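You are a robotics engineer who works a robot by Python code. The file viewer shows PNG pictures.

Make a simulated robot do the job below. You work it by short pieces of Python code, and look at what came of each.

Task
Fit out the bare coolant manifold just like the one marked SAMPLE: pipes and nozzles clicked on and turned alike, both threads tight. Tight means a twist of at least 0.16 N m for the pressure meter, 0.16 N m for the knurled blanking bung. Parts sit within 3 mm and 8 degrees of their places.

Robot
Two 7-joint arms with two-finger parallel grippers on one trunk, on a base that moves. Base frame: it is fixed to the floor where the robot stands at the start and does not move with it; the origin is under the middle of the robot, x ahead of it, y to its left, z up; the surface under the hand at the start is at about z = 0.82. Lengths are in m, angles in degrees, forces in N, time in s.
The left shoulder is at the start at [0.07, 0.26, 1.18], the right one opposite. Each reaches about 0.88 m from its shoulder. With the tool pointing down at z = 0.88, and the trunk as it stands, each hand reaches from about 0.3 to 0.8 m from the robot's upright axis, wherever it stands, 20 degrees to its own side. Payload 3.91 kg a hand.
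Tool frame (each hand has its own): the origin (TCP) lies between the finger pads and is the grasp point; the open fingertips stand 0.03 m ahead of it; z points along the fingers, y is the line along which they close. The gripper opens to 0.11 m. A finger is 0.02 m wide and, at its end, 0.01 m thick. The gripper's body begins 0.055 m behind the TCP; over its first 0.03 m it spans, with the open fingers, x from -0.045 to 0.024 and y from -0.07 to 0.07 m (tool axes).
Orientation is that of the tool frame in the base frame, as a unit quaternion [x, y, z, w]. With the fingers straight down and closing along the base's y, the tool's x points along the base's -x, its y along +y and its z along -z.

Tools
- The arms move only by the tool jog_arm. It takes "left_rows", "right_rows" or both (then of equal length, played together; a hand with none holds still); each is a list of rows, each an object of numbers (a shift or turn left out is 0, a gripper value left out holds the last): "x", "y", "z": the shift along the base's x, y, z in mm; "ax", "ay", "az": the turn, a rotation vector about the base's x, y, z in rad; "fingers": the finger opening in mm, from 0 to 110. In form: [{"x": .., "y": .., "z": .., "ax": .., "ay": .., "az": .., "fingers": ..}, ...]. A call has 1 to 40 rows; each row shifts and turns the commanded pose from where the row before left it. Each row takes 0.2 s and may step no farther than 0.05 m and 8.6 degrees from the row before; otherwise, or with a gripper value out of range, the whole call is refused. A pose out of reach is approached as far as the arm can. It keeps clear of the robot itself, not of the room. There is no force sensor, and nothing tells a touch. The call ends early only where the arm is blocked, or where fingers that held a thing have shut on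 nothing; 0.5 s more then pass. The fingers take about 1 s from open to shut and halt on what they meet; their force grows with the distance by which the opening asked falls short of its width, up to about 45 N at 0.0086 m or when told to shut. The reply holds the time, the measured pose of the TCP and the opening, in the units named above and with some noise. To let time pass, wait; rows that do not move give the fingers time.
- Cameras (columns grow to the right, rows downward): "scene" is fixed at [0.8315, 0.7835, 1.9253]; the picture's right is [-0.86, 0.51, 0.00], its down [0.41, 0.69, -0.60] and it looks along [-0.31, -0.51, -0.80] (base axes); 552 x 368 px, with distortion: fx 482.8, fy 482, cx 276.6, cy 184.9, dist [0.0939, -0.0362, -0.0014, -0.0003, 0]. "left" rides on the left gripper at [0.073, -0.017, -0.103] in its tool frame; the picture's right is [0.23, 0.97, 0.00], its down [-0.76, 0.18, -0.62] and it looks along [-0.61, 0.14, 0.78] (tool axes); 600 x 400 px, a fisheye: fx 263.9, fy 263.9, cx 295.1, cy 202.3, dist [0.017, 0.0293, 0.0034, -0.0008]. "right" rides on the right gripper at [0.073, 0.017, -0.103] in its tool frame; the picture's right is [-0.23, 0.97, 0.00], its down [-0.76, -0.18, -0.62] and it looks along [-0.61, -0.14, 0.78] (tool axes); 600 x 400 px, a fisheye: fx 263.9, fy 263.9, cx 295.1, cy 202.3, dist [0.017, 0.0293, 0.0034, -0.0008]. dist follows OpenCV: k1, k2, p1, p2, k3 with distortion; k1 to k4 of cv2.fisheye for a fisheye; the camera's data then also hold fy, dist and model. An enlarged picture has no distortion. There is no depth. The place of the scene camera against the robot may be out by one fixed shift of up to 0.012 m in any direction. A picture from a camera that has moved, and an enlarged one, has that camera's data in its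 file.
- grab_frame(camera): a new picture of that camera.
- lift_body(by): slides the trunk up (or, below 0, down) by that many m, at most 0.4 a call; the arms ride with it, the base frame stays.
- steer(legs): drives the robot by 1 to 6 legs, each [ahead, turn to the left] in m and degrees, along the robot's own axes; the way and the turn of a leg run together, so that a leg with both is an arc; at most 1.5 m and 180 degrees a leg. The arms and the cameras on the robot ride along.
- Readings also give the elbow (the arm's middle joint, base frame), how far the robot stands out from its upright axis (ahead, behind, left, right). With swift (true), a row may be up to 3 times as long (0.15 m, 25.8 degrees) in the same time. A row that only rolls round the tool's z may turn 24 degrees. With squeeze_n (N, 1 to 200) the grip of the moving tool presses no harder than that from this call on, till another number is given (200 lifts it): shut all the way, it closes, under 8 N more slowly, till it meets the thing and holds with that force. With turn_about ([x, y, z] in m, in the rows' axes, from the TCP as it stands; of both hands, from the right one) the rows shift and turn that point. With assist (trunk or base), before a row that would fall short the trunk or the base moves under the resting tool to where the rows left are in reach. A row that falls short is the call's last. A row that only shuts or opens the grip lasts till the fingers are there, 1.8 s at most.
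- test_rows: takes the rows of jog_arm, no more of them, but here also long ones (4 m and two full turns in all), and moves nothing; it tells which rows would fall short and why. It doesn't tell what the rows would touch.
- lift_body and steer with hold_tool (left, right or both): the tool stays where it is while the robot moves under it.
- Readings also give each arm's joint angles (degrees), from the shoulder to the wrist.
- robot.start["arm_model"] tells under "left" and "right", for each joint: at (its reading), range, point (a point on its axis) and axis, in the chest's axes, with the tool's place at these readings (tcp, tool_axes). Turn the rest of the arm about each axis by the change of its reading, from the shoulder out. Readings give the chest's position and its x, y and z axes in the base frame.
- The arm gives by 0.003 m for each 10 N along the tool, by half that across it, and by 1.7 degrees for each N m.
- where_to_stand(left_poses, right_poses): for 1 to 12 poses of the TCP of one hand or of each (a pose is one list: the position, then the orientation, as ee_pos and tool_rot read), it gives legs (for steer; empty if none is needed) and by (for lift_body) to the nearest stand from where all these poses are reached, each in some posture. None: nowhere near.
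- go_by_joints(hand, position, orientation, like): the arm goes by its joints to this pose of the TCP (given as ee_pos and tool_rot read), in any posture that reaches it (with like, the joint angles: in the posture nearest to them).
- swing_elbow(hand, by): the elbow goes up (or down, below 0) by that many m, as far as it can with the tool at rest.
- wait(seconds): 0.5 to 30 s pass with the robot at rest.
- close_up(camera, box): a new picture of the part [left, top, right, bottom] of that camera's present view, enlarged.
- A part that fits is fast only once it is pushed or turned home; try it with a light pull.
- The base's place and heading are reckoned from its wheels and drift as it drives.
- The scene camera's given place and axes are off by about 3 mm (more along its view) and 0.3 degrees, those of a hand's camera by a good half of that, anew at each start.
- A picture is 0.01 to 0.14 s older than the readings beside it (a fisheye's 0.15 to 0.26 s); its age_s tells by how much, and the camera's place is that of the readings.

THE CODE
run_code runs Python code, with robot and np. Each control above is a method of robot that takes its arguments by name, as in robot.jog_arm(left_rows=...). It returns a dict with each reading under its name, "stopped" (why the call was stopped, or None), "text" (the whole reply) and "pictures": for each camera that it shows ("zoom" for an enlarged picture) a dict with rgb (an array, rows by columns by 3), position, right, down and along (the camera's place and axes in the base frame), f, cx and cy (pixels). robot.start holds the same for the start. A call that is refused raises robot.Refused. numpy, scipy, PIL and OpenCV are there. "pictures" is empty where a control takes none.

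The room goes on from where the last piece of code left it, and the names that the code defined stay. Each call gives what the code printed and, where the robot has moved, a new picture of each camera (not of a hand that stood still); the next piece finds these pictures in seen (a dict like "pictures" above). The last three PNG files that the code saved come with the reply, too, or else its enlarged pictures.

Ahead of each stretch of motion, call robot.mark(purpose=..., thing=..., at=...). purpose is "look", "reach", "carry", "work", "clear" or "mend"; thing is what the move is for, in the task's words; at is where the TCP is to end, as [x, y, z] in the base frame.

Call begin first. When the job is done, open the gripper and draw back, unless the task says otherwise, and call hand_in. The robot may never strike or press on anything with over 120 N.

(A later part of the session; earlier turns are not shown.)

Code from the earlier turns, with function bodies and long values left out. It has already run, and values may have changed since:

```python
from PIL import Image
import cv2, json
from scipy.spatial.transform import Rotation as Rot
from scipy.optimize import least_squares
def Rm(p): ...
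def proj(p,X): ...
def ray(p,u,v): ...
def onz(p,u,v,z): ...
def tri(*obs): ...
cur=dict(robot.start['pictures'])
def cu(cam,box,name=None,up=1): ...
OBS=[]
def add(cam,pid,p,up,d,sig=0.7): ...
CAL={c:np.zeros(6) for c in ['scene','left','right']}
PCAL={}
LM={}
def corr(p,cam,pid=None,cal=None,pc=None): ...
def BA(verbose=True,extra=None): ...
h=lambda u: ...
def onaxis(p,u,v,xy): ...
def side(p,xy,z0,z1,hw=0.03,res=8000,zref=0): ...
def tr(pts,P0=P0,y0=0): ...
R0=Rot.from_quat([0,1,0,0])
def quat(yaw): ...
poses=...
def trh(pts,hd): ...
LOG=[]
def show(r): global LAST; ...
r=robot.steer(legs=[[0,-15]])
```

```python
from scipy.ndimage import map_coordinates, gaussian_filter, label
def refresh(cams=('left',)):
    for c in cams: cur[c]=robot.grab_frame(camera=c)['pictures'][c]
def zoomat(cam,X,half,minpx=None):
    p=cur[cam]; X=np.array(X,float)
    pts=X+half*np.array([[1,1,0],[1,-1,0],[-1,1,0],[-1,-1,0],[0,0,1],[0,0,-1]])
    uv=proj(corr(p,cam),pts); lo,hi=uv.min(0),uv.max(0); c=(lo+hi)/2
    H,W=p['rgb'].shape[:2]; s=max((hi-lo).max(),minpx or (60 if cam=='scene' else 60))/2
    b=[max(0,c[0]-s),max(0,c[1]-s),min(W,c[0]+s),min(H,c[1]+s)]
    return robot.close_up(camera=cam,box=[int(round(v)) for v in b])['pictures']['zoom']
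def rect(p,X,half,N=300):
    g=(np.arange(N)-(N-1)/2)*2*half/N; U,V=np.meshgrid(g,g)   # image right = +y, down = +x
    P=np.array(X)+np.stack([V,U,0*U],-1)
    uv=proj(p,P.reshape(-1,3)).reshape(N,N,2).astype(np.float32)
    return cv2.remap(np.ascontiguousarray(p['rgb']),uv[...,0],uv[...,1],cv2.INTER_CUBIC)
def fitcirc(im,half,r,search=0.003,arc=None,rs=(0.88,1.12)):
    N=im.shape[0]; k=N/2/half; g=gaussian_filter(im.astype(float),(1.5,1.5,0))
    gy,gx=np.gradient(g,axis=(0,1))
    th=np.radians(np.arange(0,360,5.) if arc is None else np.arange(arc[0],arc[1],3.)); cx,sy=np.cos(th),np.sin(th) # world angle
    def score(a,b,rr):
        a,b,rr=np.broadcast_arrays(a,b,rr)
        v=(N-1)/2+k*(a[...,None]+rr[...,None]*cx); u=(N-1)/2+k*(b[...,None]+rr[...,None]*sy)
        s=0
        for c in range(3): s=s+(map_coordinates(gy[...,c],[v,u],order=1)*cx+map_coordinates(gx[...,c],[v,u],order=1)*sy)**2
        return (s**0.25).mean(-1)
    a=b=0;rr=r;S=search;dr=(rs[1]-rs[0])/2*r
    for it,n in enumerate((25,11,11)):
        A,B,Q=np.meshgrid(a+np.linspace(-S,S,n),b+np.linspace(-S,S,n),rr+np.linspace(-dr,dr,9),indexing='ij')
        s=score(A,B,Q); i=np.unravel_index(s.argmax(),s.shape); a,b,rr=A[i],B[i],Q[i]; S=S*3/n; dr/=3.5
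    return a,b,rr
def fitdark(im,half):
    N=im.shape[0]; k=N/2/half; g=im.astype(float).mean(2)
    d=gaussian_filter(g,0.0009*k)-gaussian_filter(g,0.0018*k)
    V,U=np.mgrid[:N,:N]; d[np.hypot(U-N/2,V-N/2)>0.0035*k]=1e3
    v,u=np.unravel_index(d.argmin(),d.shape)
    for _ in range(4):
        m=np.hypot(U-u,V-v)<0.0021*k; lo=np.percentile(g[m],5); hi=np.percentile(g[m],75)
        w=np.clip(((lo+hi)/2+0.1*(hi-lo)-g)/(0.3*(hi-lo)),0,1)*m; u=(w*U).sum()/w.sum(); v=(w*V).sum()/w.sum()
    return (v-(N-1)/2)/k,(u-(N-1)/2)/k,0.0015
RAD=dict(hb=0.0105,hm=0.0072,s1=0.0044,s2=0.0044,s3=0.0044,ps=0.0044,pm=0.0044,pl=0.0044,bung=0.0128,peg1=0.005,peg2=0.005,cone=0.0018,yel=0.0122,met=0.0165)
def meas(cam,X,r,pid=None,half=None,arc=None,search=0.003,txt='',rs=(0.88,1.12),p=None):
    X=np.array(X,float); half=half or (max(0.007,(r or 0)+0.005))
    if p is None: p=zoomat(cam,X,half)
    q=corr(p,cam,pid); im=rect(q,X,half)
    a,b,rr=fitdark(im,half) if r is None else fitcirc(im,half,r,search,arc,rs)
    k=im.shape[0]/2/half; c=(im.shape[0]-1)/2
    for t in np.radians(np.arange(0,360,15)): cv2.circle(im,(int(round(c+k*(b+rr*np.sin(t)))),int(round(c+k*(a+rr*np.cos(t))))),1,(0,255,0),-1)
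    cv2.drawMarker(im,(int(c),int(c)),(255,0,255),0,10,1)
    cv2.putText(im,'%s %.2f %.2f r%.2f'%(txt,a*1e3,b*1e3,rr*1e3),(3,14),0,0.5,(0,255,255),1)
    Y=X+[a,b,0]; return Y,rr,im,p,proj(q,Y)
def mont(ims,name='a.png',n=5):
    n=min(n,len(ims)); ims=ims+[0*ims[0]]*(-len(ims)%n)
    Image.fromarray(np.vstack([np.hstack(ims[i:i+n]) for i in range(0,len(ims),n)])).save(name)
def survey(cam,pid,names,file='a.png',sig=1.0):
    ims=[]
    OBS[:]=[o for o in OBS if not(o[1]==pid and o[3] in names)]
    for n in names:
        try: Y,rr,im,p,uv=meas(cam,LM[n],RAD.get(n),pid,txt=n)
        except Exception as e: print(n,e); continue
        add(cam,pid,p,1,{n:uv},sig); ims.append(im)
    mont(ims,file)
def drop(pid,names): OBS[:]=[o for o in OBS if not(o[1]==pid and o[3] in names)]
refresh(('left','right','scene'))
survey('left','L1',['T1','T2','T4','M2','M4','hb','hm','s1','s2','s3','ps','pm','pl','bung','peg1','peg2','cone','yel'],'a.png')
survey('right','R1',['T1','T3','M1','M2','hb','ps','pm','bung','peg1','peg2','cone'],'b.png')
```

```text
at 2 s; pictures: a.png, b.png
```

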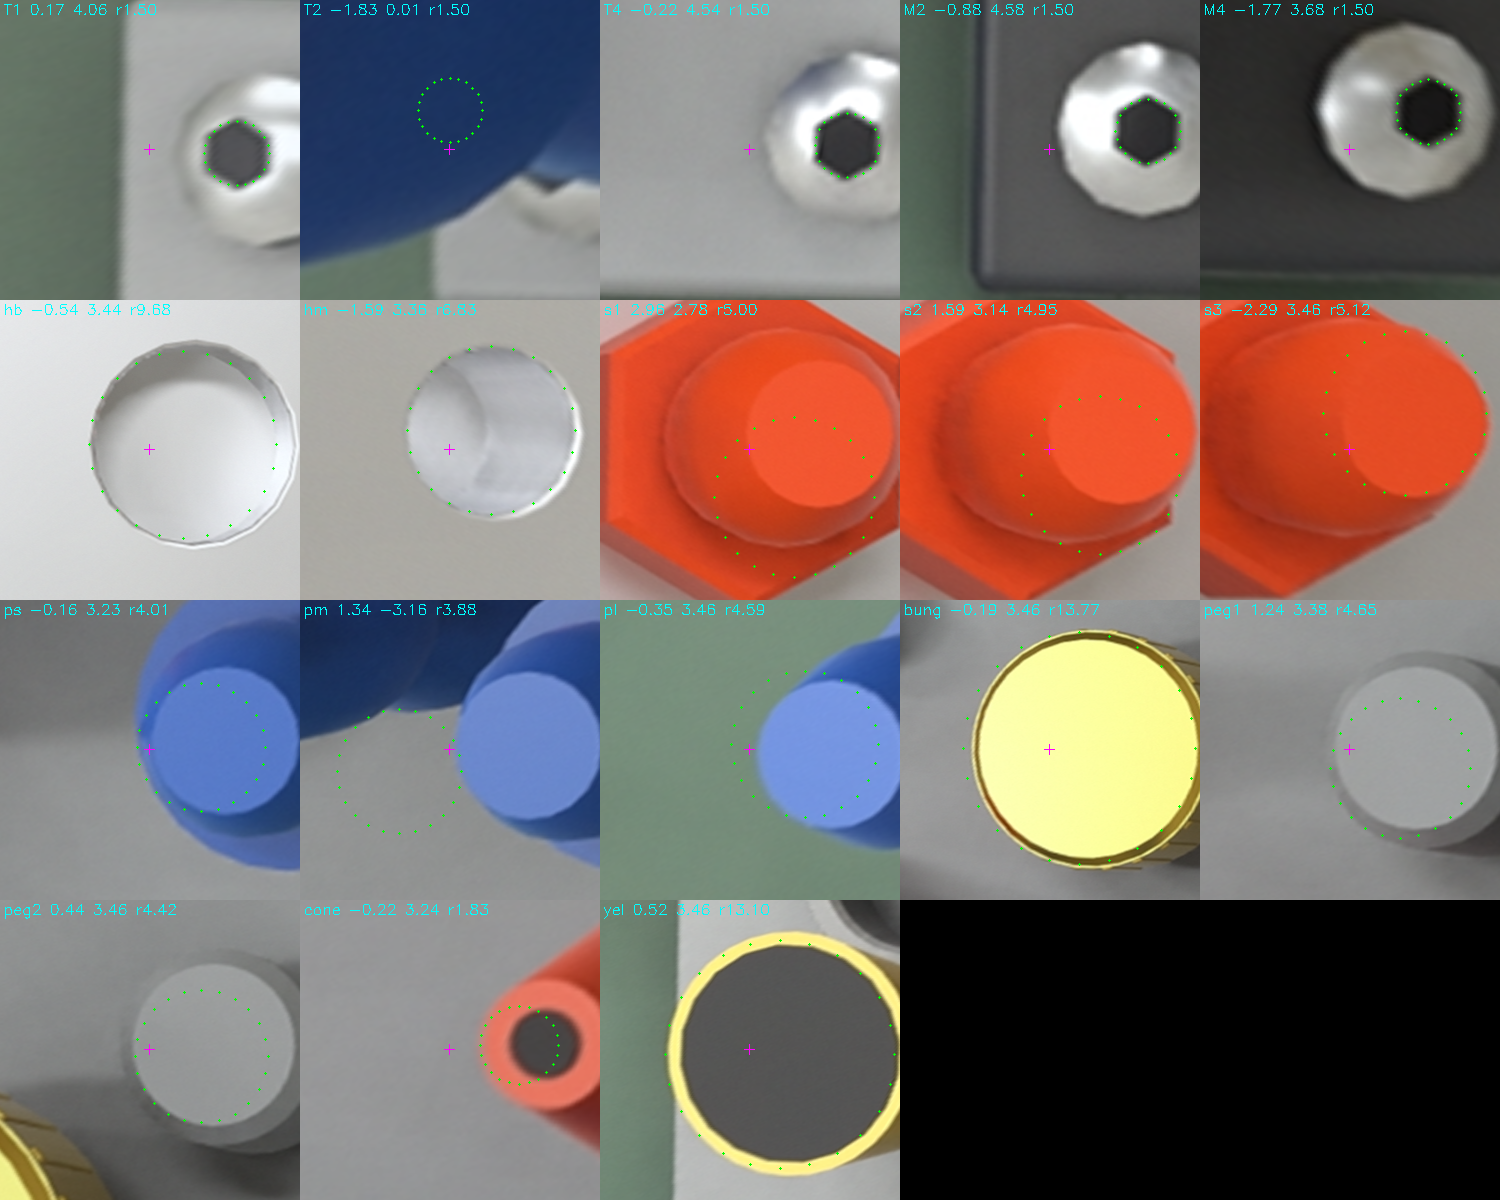

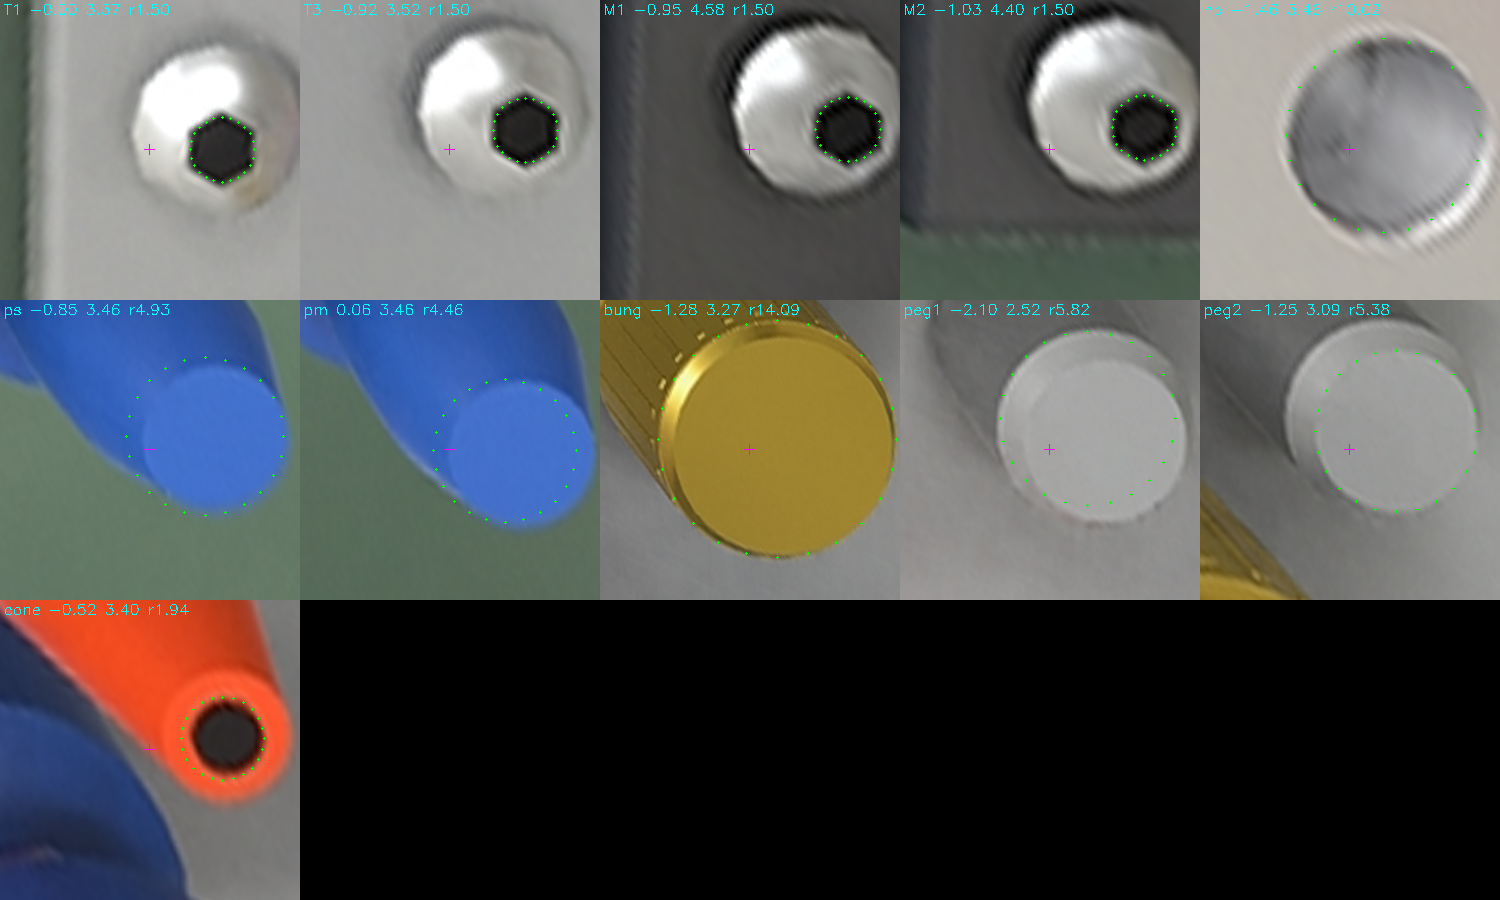

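```python
ODO=np.zeros(3); OLD=('L0','R0','S')
def odo(X,o): # new frame -> old frame
    c,s=np.cos(o[2]),np.sin(o[2]); X=np.array(X,float).copy(); x,y=X[...,0].copy(),X[...,1].copy()
    X[...,0]=c*x-s*y+o[0]; X[...,1]=s*x+c*y+o[1]; return X
def corr(p,cam,pid=None):
    c=CAL[cam]+PCAL.get(pid,np.zeros(6))
    R=Rm(p); R2=Rot.from_rotvec(c[3:]).as_matrix().T@R; pos=np.array(p['position'])+R.T@c[:3]
    if pid in OLD or cam=='scene':
        Q=Rot.from_euler('z',ODO[2]).as_matrix(); pos=Q.T@(pos-[ODO[0],ODO[1],0]); R2=R2@Q
    q=dict(p); q['position']=pos; q['right'],q['down'],q['along']=R2
    return q
PS=[0.0004,0.0008]
def BA(verbose=True,extra=None):
    names=sorted({o[3] for o in OBS if len({q[1] for q in OBS if q[3]==o[3]})>1})
    obs=[o for o in OBS if o[3] in names]
    pids=sorted({o[1] for o in obs if o[0]!='scene'})
    cams=['scene','left','right']
    X0=[LM[n] if n in LM else tri(*[(corr(o[2],o[0],o[1]),o[4],o[5]) for o in obs if o[3]==n])[0] for n in names]
    x0=np.concatenate([CAL[c] for c in cams]+[PCAL.get(p,np.zeros(6)) for p in pids]+X0+[ODO])
    Rs=np.array([Rm(o[2]) for o in obs]); Ps=np.array([o[2]['position'] for o in obs]); old=np.array([o[1] in OLD for o in obs])
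    ci=np.array([cams.index(o[0]) for o in obs]); pi=np.array([pids.index(o[1]) if o[1] in pids else -1 for o in obs]); ni=np.array([names.index(o[3]) for o in obs])
    F=np.array([[o[2]['f'],o[2]['cx'],o[2]['cy'],o[4],o[5],o[6]] for o in obs])
    n0=18+6*len(pids)
    def res(x):
        C=x[:18].reshape(3,6); P=np.vstack([x[18:n0].reshape(-1,6),np.zeros(6)]); X=x[n0:-3].reshape(-1,3)
        c=C[ci]+P[pi]; Y=X[ni]; Y[old]=odo(Y[old],x[-3:])
        v=np.einsum('nij,nj->ni',Rs,Y-Ps)-c[:,:3]
        v=Rot.from_rotvec(-c[:,3:]).apply(v)
        e=np.stack([F[:,0]*v[:,0]/v[:,2]+F[:,1]-F[:,3],F[:,0]*v[:,1]/v[:,2]+F[:,2]-F[:,4]],1)/F[:,5:6]
        r=[e.ravel(),C[0,:3]/0.008,C[0,3:]/0.005,C[1:,:3].ravel()/0.0015,C[1:,3:].ravel()/0.003,P[:-1,:3].ravel()/PS[0],P[:-1,3:].ravel()/PS[1],x[-3:]/0.005]
        D=dict(zip(names,X))
        for g in (['M1','M2','M3','M4'],['T1','T2','T3','T4'],['C1','C2','C3','C4','hb','hm'],['s1','s2','s3'],['f1','f2','f3','f4']):
            z=np.array([D[k][2] for k in g]); r.append((z-z.mean())/0.0001)
        if extra: r.append(extra(D,C))
        return np.concatenate(r)
    s=least_squares(res,x0,x_scale=0.001,loss='soft_l1',f_scale=2.0,max_nfev=60)
    x=s.x; cov=np.linalg.pinv(s.jac.T@s.jac); sd=np.sqrt(np.diag(cov))
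    for i,c in enumerate(cams): CAL[c]=x[6*i:6*i+6]
    for i,p in enumerate(pids): PCAL[p]=x[18+6*i:24+6*i]
    for i,n in enumerate(names): LM[n]=x[n0+3*i:n0+3*i+3]
    ODO[:]=x[-3:]
    e=s.fun[:2*len(obs)].reshape(-1,2)
    print('rms %.2f'%np.sqrt((e**2).mean()),'bad',[(o[1],o[3],ee.round(1)) for o,ee in zip(obs,e) if np.abs(ee).max()>2.5],'odo',ODO*1000)
    print('left',CAL['left']*1000,'sd',sd[6:12]*1000)
    for i,n in enumerate(names):
        if verbose is True or (verbose and n in verbose): print(n,LM[n],(sd[n0+3*i:n0+3*i+3]*1000).round(1))
RAD=dict(hb=0.0105,hm=0.0070,s1=0.00455,s2=0.00455,s3=0.00455,ps=0.00455,pm=0.00455,pl=0.00455,bung=0.013,peg1=0.0054,peg2=0.0054,cone=0.0016,yel=0.0125,met=0.0165)
meas.__defaults__=(None,None,None,0.002,'',(0.96,1.04),None)
drop('L1',list(RAD)+['T2']);drop('R1',list(RAD))
BA(False)
survey('left','L1',['T1','T4','M2','M4','hb','hm','s1','s2','s3','ps','pm','pl','bung','peg1','peg2','cone','yel'],'a.png')
survey('right','R1',['T1','T3','M1','M2','ps','pm','bung','peg1','peg2','cone'],'b.png')
BA(['hb','hm','s1','s2','s3','ps','pm','pl','bung','cone','yel','met','T1','M1']); print(PCAL)
```

```text
rms 0.37 bad [] odo [ 0.4143 -2.3516 -3.1868]
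left [-0.1265 -1.3276  1.4423  0.3932  1.1097 -1.1342] sd [1.3146 1.3819 1.3602 2.0897 1.6192 1.7306]
rms 0.40 bad [] odo [ 0.3375 -2.3519 -3.3968]
left [-0.1481 -1.2345  1.4111  0.6698  1.3586 -0.9799] sd [1.3088 1.3466 1.3406 1.996  1.5337 1.7081]
M1 [0.4976 0.188  0.8308] [1.5 1.5 2.2]
T1 [ 0.4717 -0.156   0.8314] [1.5 1.4 2.1]
bung [0.5205 0.0297 0.851 ] [1.5 1.2 2.1]
cone [ 0.5438 -0.0145  0.871 ] [1.5 1.2 2. ]
hb [0.525  0.2195 0.8603] [1.6 1.5 2.1]
hm [0.5289 0.4394 0.8603] [1.7 2.2 2.1]
met [ 0.5774 -0.1309  0.8679] [1.6 1.4 2. ]
pl [ 0.5783 -0.0717  0.9796] [1.5 1.5 1.9]
pm [ 0.5792 -0.0109  0.9407] [1.5 1.2 1.8]
ps [0.5802 0.049  0.9006] [1.6 1.2 1.9]
s1 [0.5261 0.2745 0.8824] [1.6 1.7 2. ]
s2 [0.527  0.3294 0.8825] [1.6 1.8 2. ]
s3 [0.5281 0.3843 0.8825] [1.7 2.  2. ]
yel [ 0.5253 -0.1233  0.8632] [1.5 1.3 2. ]
{'L0': array([ 0.0002, -0.0001,  0.0003, -0.0001, -0.0002, -0.0001]), 'R0': array([-0.0002,  0.0002, -0.0002, -0.0002, -0.    ,  0.    ]), 'L1': array([-0.0002,  0.    , -0.0002,  0.0001,  0.0003,  0.0001]), 'R1': array([ 0.0002, -0.0001,  0.0001,  0.    ,  0.    ,  0.0001])}
at 2 s; pictures: a.png, b.png
```

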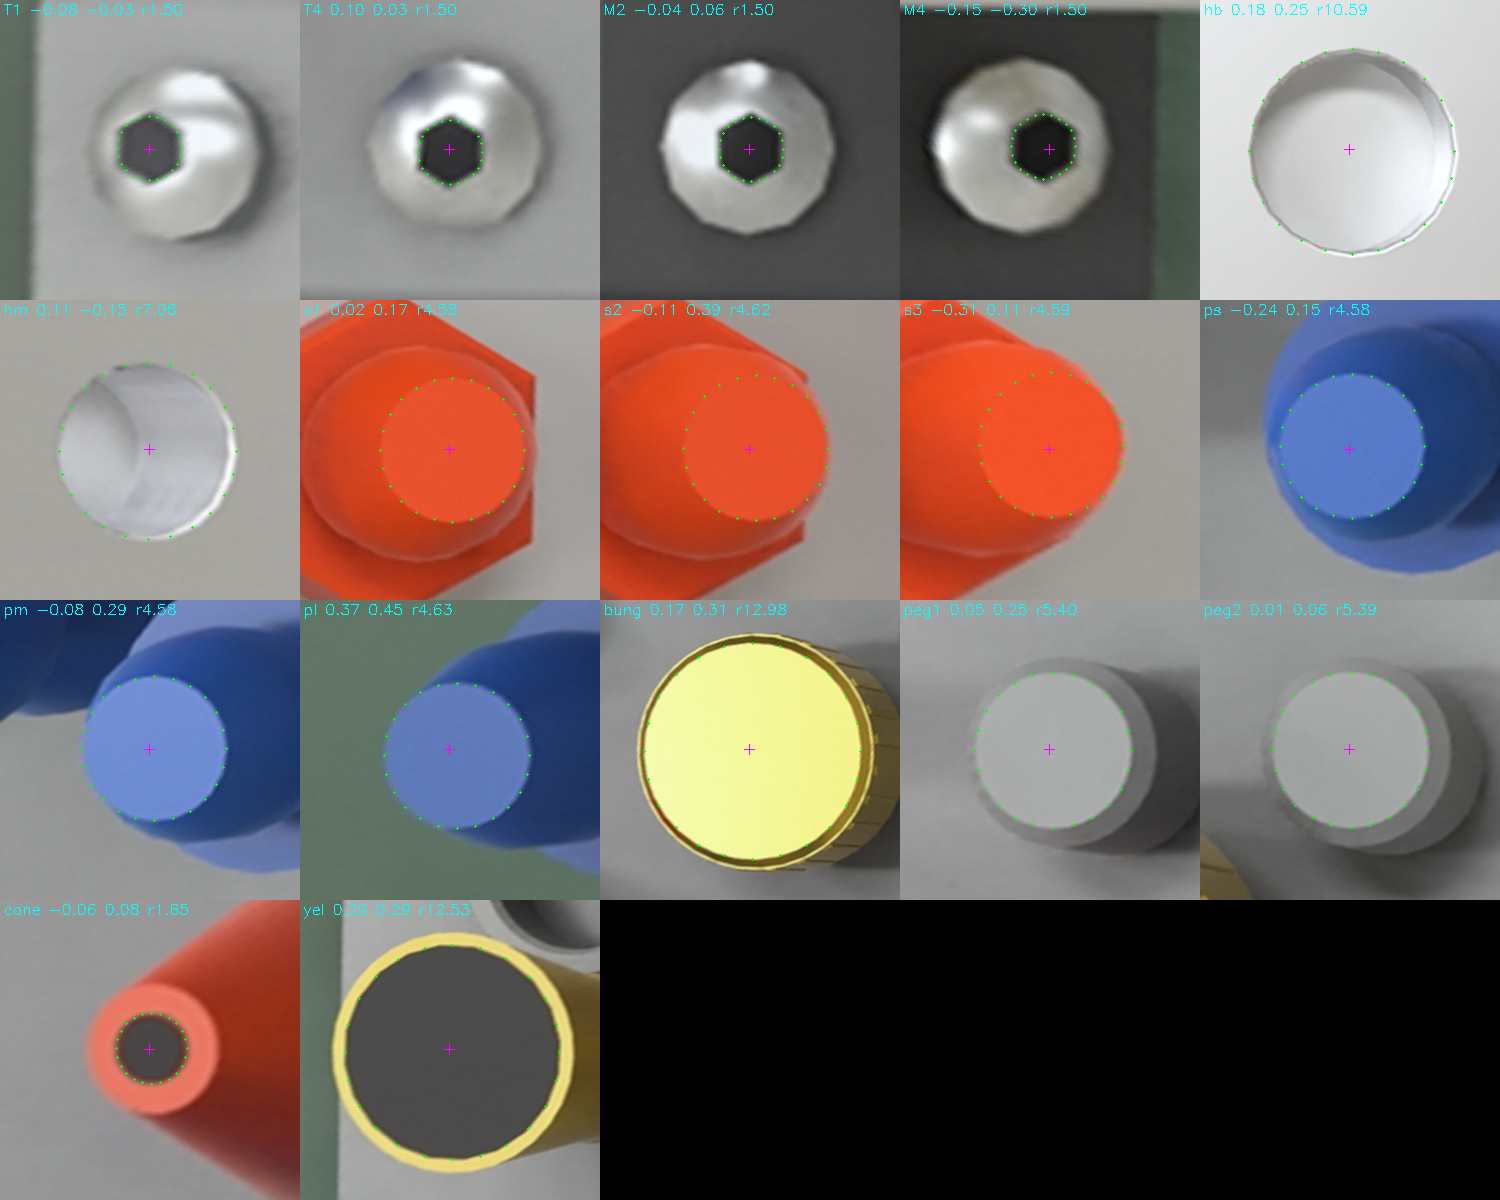

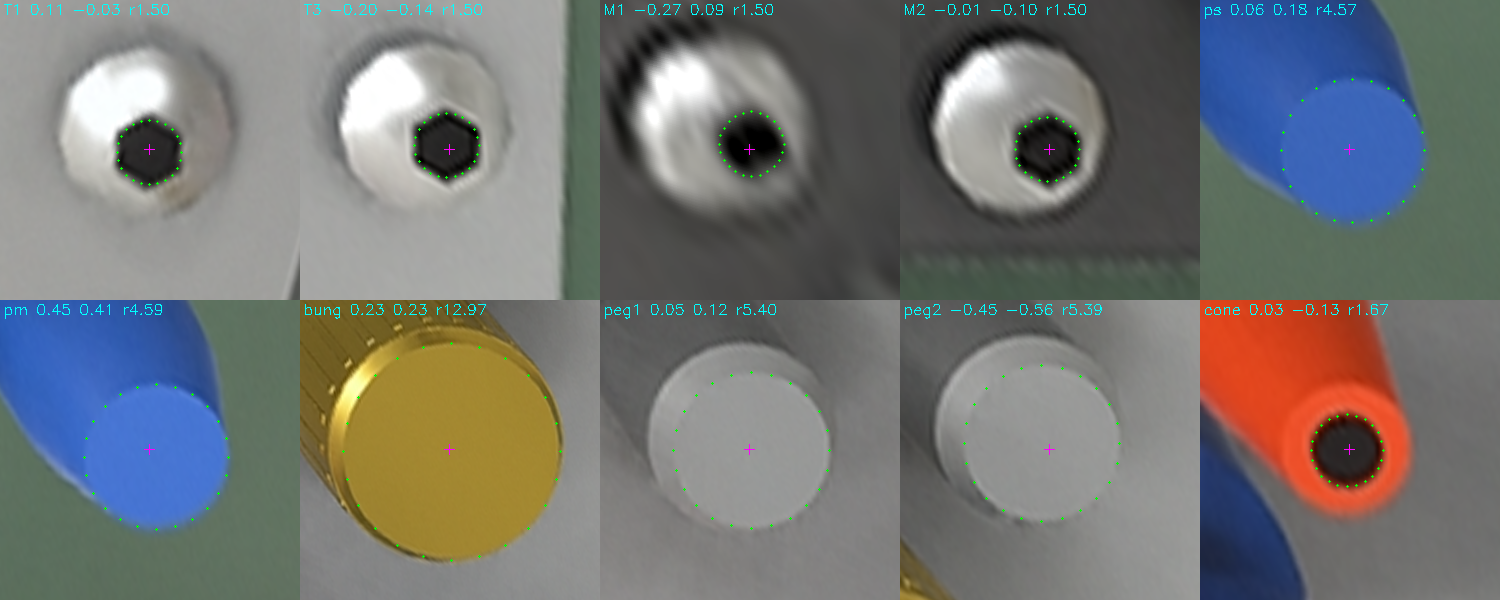

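```python
fa=cu('left',[135,115,215,195],'a',2)
fb=cu('left',[355,155,435,235],'b',2)
fc=cu('left',[100,100,480,330],'c',2)
print(fa['position'],LAST['left_ee_pos'])
```

```text
a (600, 600, 3) f 1504.3 1070.5 613.4
b (600, 600, 3) f 1681.6 -388.0 352.3
c (600, 600, 3) f 321.3 311.0 277.0
[0.5381 0.1628 1.2301] [0.6122, 0.1603, 1.1259]
at 2 s; pictures: a.png, b.png, c.png
```

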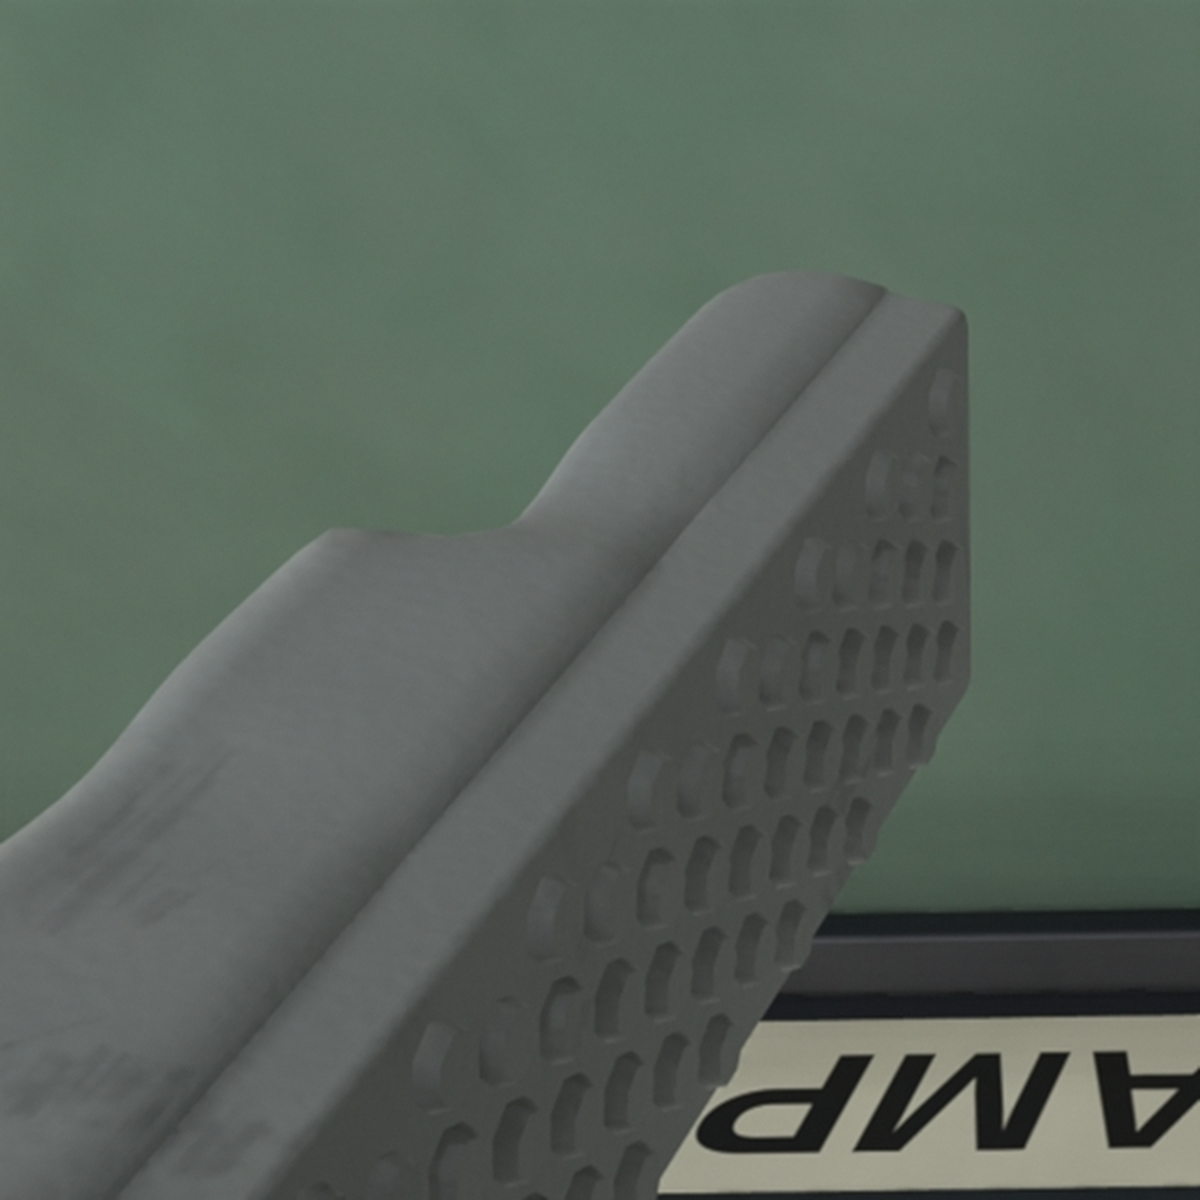

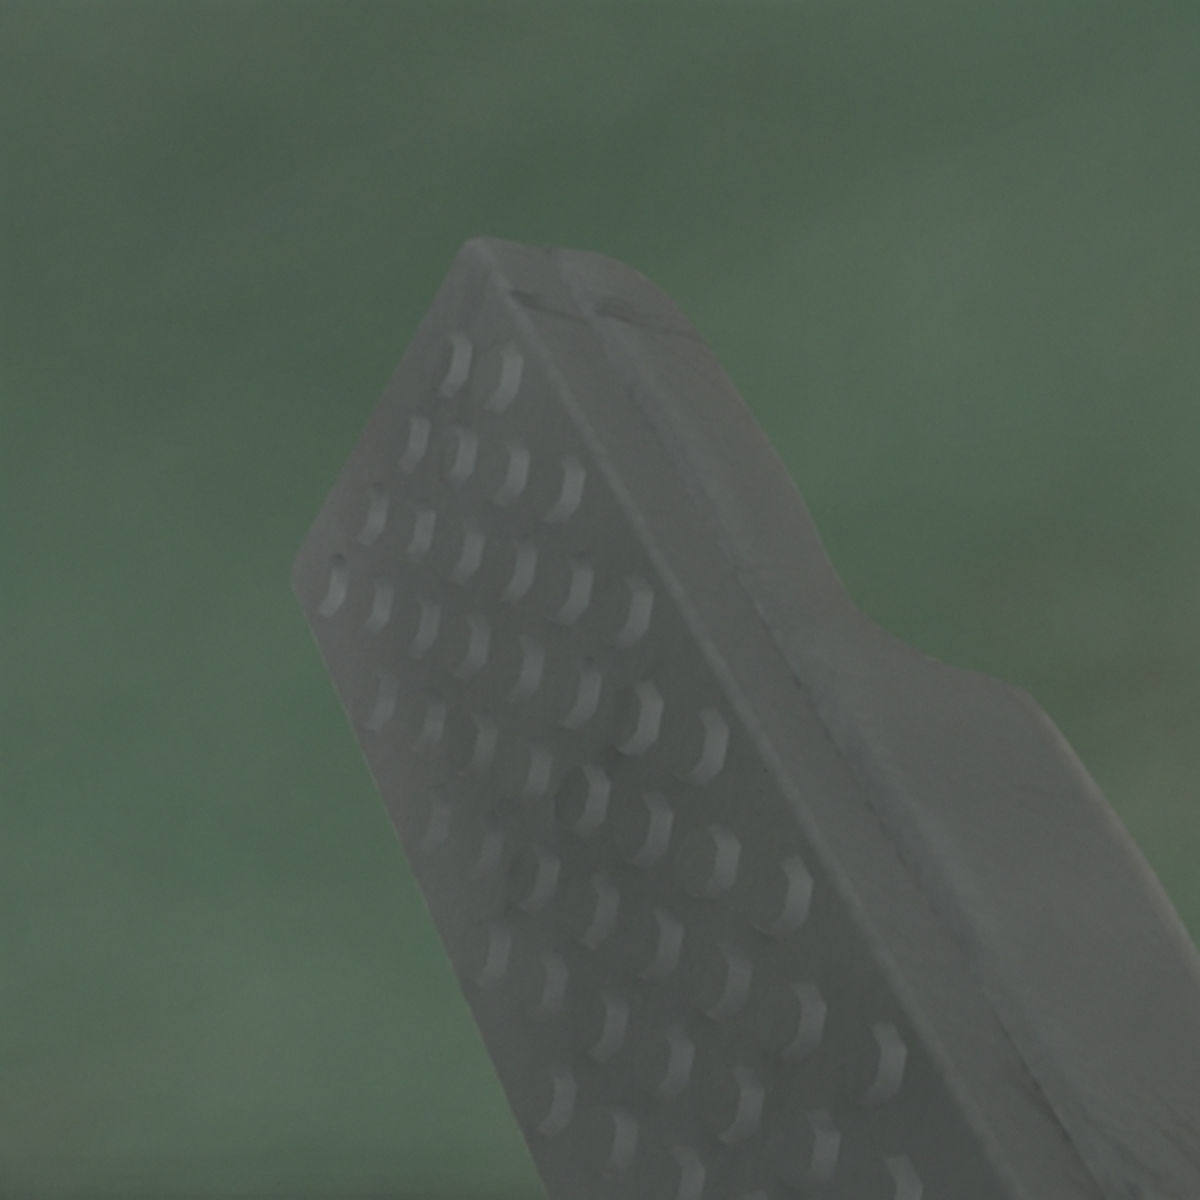

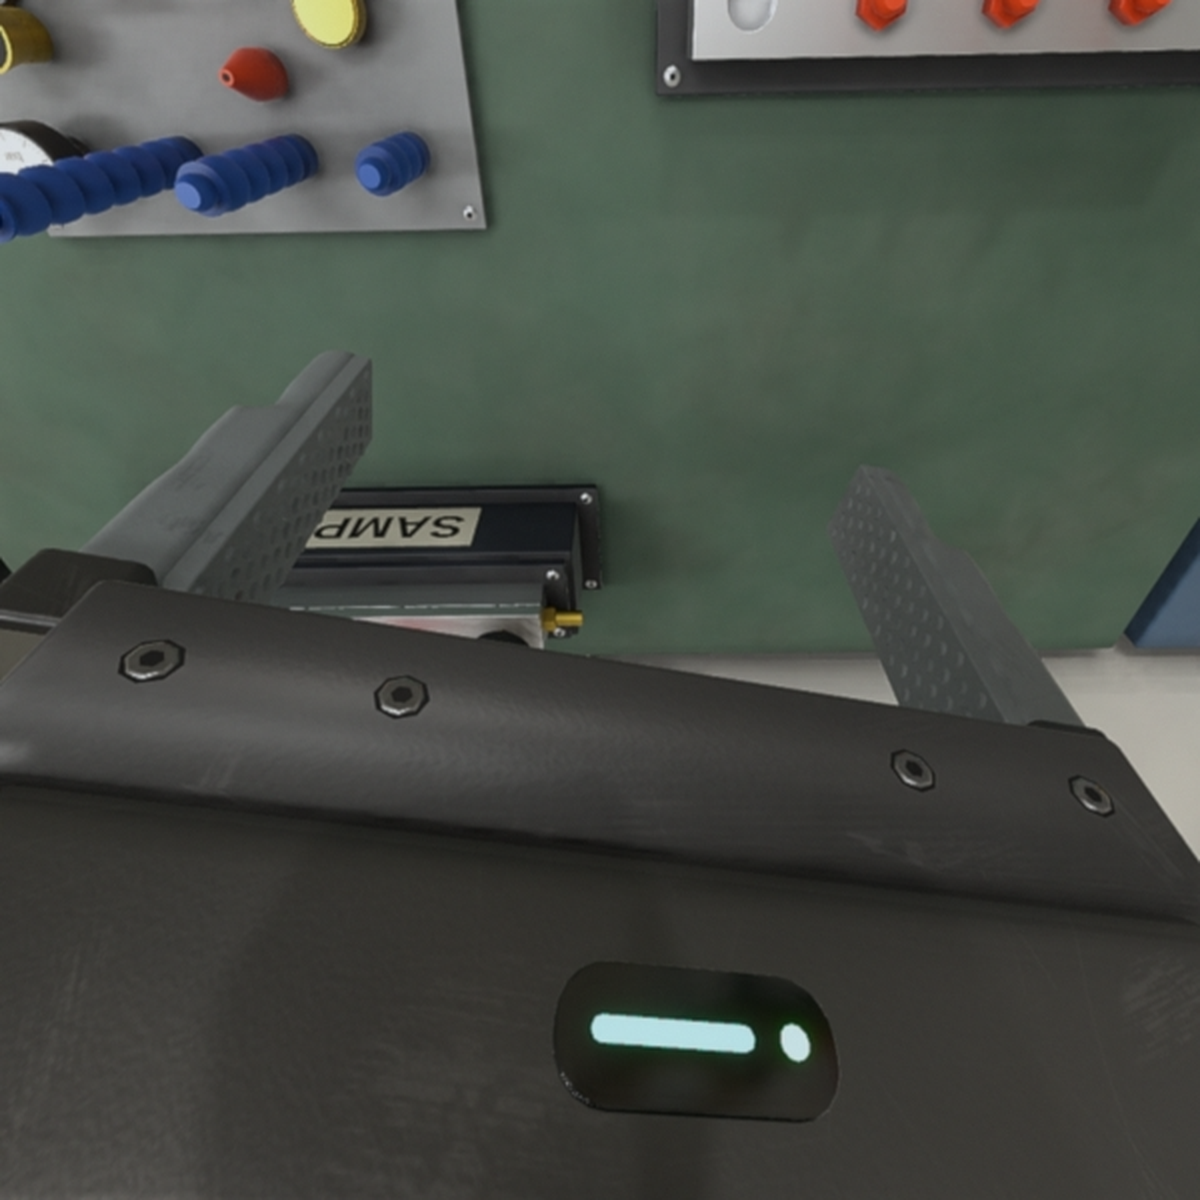

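```python
# camera in tool frame (from given data)
al=np.array([-0.6061,0.1420,0.7826]); rt=np.array([0.2280,0.9737,0.]); dn=np.cross(al,rt)
for p,r in ((robot.start['pictures']['left'],robot.start),(fa,LAST)):
    R=Rot.from_quat(r['left_tool_rot']).as_matrix(); print(R.T@(p['position']-r['left_ee_pos']))
CT=np.array([0.0727,-0.0170,-0.1033])
def toolcam(p,c=True):
    q=dict(p); q['position']=CT; q['right'],q['down'],q['along']=rt,dn,al
    return corr(q,'left') if c else q
def ony(p,u,v,y):
    o,d=ray(p,u,v); return o+d*(y-o[1])/d[1]
for c in (False,True):
    for p,y,pts in ((fa,-0.0549,[(968,311),(971,694)]),(fb,0.0549,[(470,234),(290,574)])):
        for u,v in pts: print(c,ony(toolcam(p,c),h(u),h(v),y)*1000, onz(toolcam(p,c),h(u),h(v),0.03)*1000)
    for u,v in [(152,659),(402,695),(913,769),(1092,795)]:
        o,d=ray(toolcam(fc,c),h(u),h(v)); print((o+d*(0.0225-o[0])/d[0])*1000)
```

```text
[ 0.0723 -0.0172 -0.1034]
[ 0.0723 -0.0172 -0.104 ]
False [ 12.6392 -54.9     22.8226] [  9.2213 -57.0568  30.    ]
False [ -6.3216 -54.9     22.762 ] [-10.8588 -57.0761  30.    ]
False [10.2269 54.9    27.6569] [ 9.1091 56.1864 30.    ]
False [-9.0408 54.9    27.5155] [-10.5932  56.2656  30.    ]
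[ 22.5    -47.3286 -65.1653]
[ 22.5   -26.033 -65.161]
[ 22.5     25.5311 -65.2023]
[ 22.5     46.7365 -65.2294]
True [ 12.7742 -54.9     24.6485] [ 10.2283 -56.5018  30.    ]
True [ -6.2351 -54.9     24.7043] [ -9.5514 -56.4844  30.    ]
True [10.4712 54.9    29.6029] [10.2825 55.1184 30.    ]
True [-8.7683 54.9    29.4197] [-9.1298 55.2196 30.    ]
[ 22.5    -47.4198 -63.2218]
[ 22.5    -26.1169 -63.1975]
[ 22.5     25.5856 -63.1904]
[ 22.5     46.8977 -63.1977]
at 2 s; pictures: none, as the robot has not moved
```

```python
RT0=Rm(dict(right=rt,down=dn,along=al))
def cdir(p,u,v): return np.array([(h(u)-p['cx'])/p['f'],(h(v)-p['cy'])/p['f'],1])
FD=np.array([cdir(fa,968,311),cdir(fa,971,694),cdir(fb,470,234),cdir(fb,290,574)]+[cdir(fc,u,v) for u,v in [(152,659),(402,695),(913,769),(1092,795)]])
def ex(D,C):
    c=C[1]; o=CT+RT0.T@c[:3]; d=Rot.from_rotvec(c[3:]).apply(FD)@RT0
    F=o+d[:4]*((0.03-o[2])/d[:4,2:3]); S=o+d[4:]*((0.0225-o[0])/d[4:,0:1])
    return np.array([F[:,1].mean()/0.0001,F[:,0].mean()/0.0007,S[:,1].mean()/0.0001,(S[0,2]-S[3,2])/0.0001])
BA(['bung','hb'],ex)
CMD=dict(p=np.array([0.6122,0.1603,1.1263]),yaw=-15.17,f=110.)
def plan(pts,rad=0.03,v=0.04,w=8.0,ramp=2.5):
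    # pts: (x,y,z,yaw,fingers[,slow]) ; corners rounded, eased in and out
    K=[np.r_[CMD['p'],CMD['yaw'],CMD['f'],1.]]
    for q in pts: K.append(np.r_[q[:5],q[5] if len(q)>5 else 1.].astype(float))
    K[0][5]=K[1][5]
    D=[]; a=K[0]
    for i in range(1,len(K)):
        B=K[i].copy(); A=K[i-1].copy(); A[5]=B[5]
        if i<len(K)-1:
            rr=rad[i-1] if np.ndim(rad) else rad
            C=K[i+1]; B2=B.copy(); B2[5]=C[5]; l1=np.linalg.norm((B-A)[:3]); l2=np.linalg.norm((C-B)[:3])
            b=B+(A-B)*min(0.5 if i>1 else 0.9,rr/max(l1,1e-9)); c=B2+(C-B2)*min(0.5 if i<len(K)-2 else 0.9,rr/max(l2,1e-9))
            D+=list(np.linspace(a,b,40)); t=np.linspace(0,1,40)[:,None]; D+=list((1-t)**2*b+2*t*(1-t)*(B+B2)/2+t*t*c); a=c
        else: D+=list(np.linspace(a,B,40))
    D=np.array(D); dd=np.diff(D,axis=0)
    s=np.r_[0,np.cumsum(np.maximum(np.linalg.norm(dd[:,:3],axis=1)*D[1:,5]/v,np.abs(dd[:,3])/w)+1e-12)]
    n=int(np.ceil(s[-1]+ramp)); t=(np.arange(n)+.5); sp=np.minimum(1,np.minimum(t,n-t)/ramp); u=np.cumsum(sp)/sp.sum()*s[-1]
    return np.array([np.interp(u,s,D[:,j]) for j in range(5)]).T
def torows(W):
    rows=[];p=CMD['p'];y=CMD['yaw'];f=CMD['f']
    for i,q in enumerate(W):
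        d=(q[:3]-p)*1000; r=dict(x=float(d[0]),y=float(d[1]),z=float(d[2]),az=float(np.radians(q[3]-y)))
        fin=W[-1][4]
        if abs(q[4]-f)>=4 or (abs(q[4]-fin)<1e-6 and abs(f-fin)>1e-6):
            f=fin if abs(q[4]-fin)<4 else q[4]; r['fingers']=float(f)
        rows.append(r);p=q[:3];y=q[3]
    return rows
def play(W,test=False,tilt=None,**kw):
    W=np.array(W,float); rows=torows(W)
    if tilt is not None:
        for r in rows: r['ax']=float(tilt[0]/len(rows)); r['ay']=float(tilt[1]/len(rows))
    t=robot.test_rows(left_rows=rows)['text']
    if test or 'every row is in reach' not in t:
        print(len(rows),t); print(W)
        if test: return
        raise RuntimeError('not in reach')
    r=robot.jog_arm(left_rows=rows,**kw); CMD.update(p=W[-1,:3].copy(),yaw=W[-1,3],f=W[-1,4]); show(r)
    print('   rows',len(rows),'cmd',CMD['p'],round(CMD['yaw'],2),'err mm',((np.array(r['left_ee_pos'])-CMD['p'])*1000).round(1))
    return r
def go(pts,test=False,tilt=None,sq=None,**kw):
    return play(plan(pts,**kw),test,tilt,**({'squeeze_n':sq} if sq else {}))
b=LM['bung']
robot.mark(purpose='reach',thing='knurled blanking bung',at=[float(b[0]),float(b[1]),0.8695])
r=go([(b[0],b[1],0.99,-35,44),(b[0],b[1],0.905,-35,44,1.3)],rad=0.06)
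print(r['pictures'].keys())
```

```text
rms 0.40 bad [] odo [ 0.2859 -2.3087 -3.4372]
left [ 0.1987 -0.4667  1.883   0.7282  1.7462 -0.7559] sd [0.1876 0.5063 1.312  1.9113 1.3988 0.9221]
bung [0.5214 0.03   0.8505] [0.9 0.7 2. ]
hb [0.5258 0.22   0.8599] [0.9 0.5 2. ]
t 4.1 stop None pos [0.5215, 0.0287, 0.9042] yaw -34.69 tilt [-0.04  0.25] w 0.044 q [108.1, 19.4, -121.7, 108.0, -61.1, 8.7, 156.3] chest [-0.0004, -0.0003, 1.1806]
   rows 11 cmd [0.5214 0.03   0.905 ] -35.0 err mm [ 0.1 -1.3 -0.8]
dict_keys([])
at 4 s; pictures: scene, left
```

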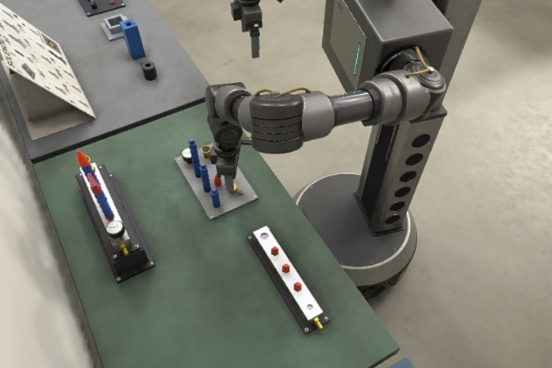

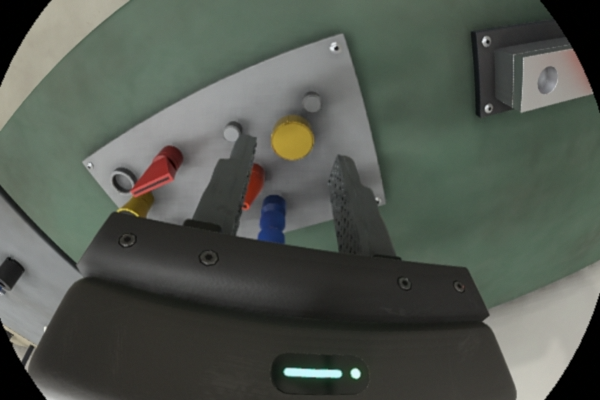

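```python
def tcp_cam(p,pid=None):
    # tool pose implied by a left camera picture (with pid: as refined by the fit)
    if pid is None: R=Rm(p).T@RT0; X=np.array(p['position'])-R@CT
    else:
        q=corr(p,'left',pid); t=toolcam(p); R=Rm(q).T@Rm(t); X=q['position']-R@t['position']
    return X,R
def pose(pid=None):
    X,R=tcp_cam(cur['left'],pid); print('tcp',pid,X,'yaw %.2f'%np.degrees(np.arctan2(-R[1,0],-R[0,0])),'tilt',np.degrees(R[:2,2]).round(2),'-cmd',((X-CMD['p'])*1000).round(2)); return X,R
refresh(('left','right','scene'))
survey('left','L2',['T1','T3','M1','M2','hb','bung','peg1','peg2'],'a.png')
BA(['bung','hb','T3'],ex); pose(); pose('L2')
p=zoomat('right',LM['bung']+[0,0,0.015],0.04); Image.fromarray(p['rgb']).resize((1200,1200),Image.LANCZOS).save('b.png'); rz=p
```

```text
rms 2.02 bad [('L0', 'M1', array([-6. ,  3.4])), ('L0', 'T3', array([-2.5,  1.8])), ('R1', 'T3', array([-1.2,  3.1])), ('R1', 'M1', array([-2.5,  2. ])), ('L2', 'T3', array([ 1.2, -4.4])), ('L2', 'M2', array([-1.2, 21.1])), ('L2', 'hb', array([-17.4,   7.2]))] odo [ 0.4808 -1.538  -4.7916]
left [ 0.3258  0.0029  0.8899  0.88    0.3398 -0.6924] sd [0.1853 0.5042 1.1565 1.5375 1.4131 0.8764]
T3 [0.4766 0.0755 0.8297] [0.7 0.5 1.4]
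bung [0.5211 0.028  0.849 ] [0.7 0.5 1.4]
hb [0.5254 0.2194 0.8593] [0.8 0.5 1.4]
tcp None [0.5213 0.0284 0.904 ] yaw -34.82 tilt [-0.08  0.18] -cmd [-0.02 -1.6  -0.99]
tcp L2 [0.5212 0.0288 0.9042] yaw -34.99 tilt [-0.13  0.12] -cmd [-0.16 -1.16 -0.82]
at 4 s; pictures: a.png, b.png
```

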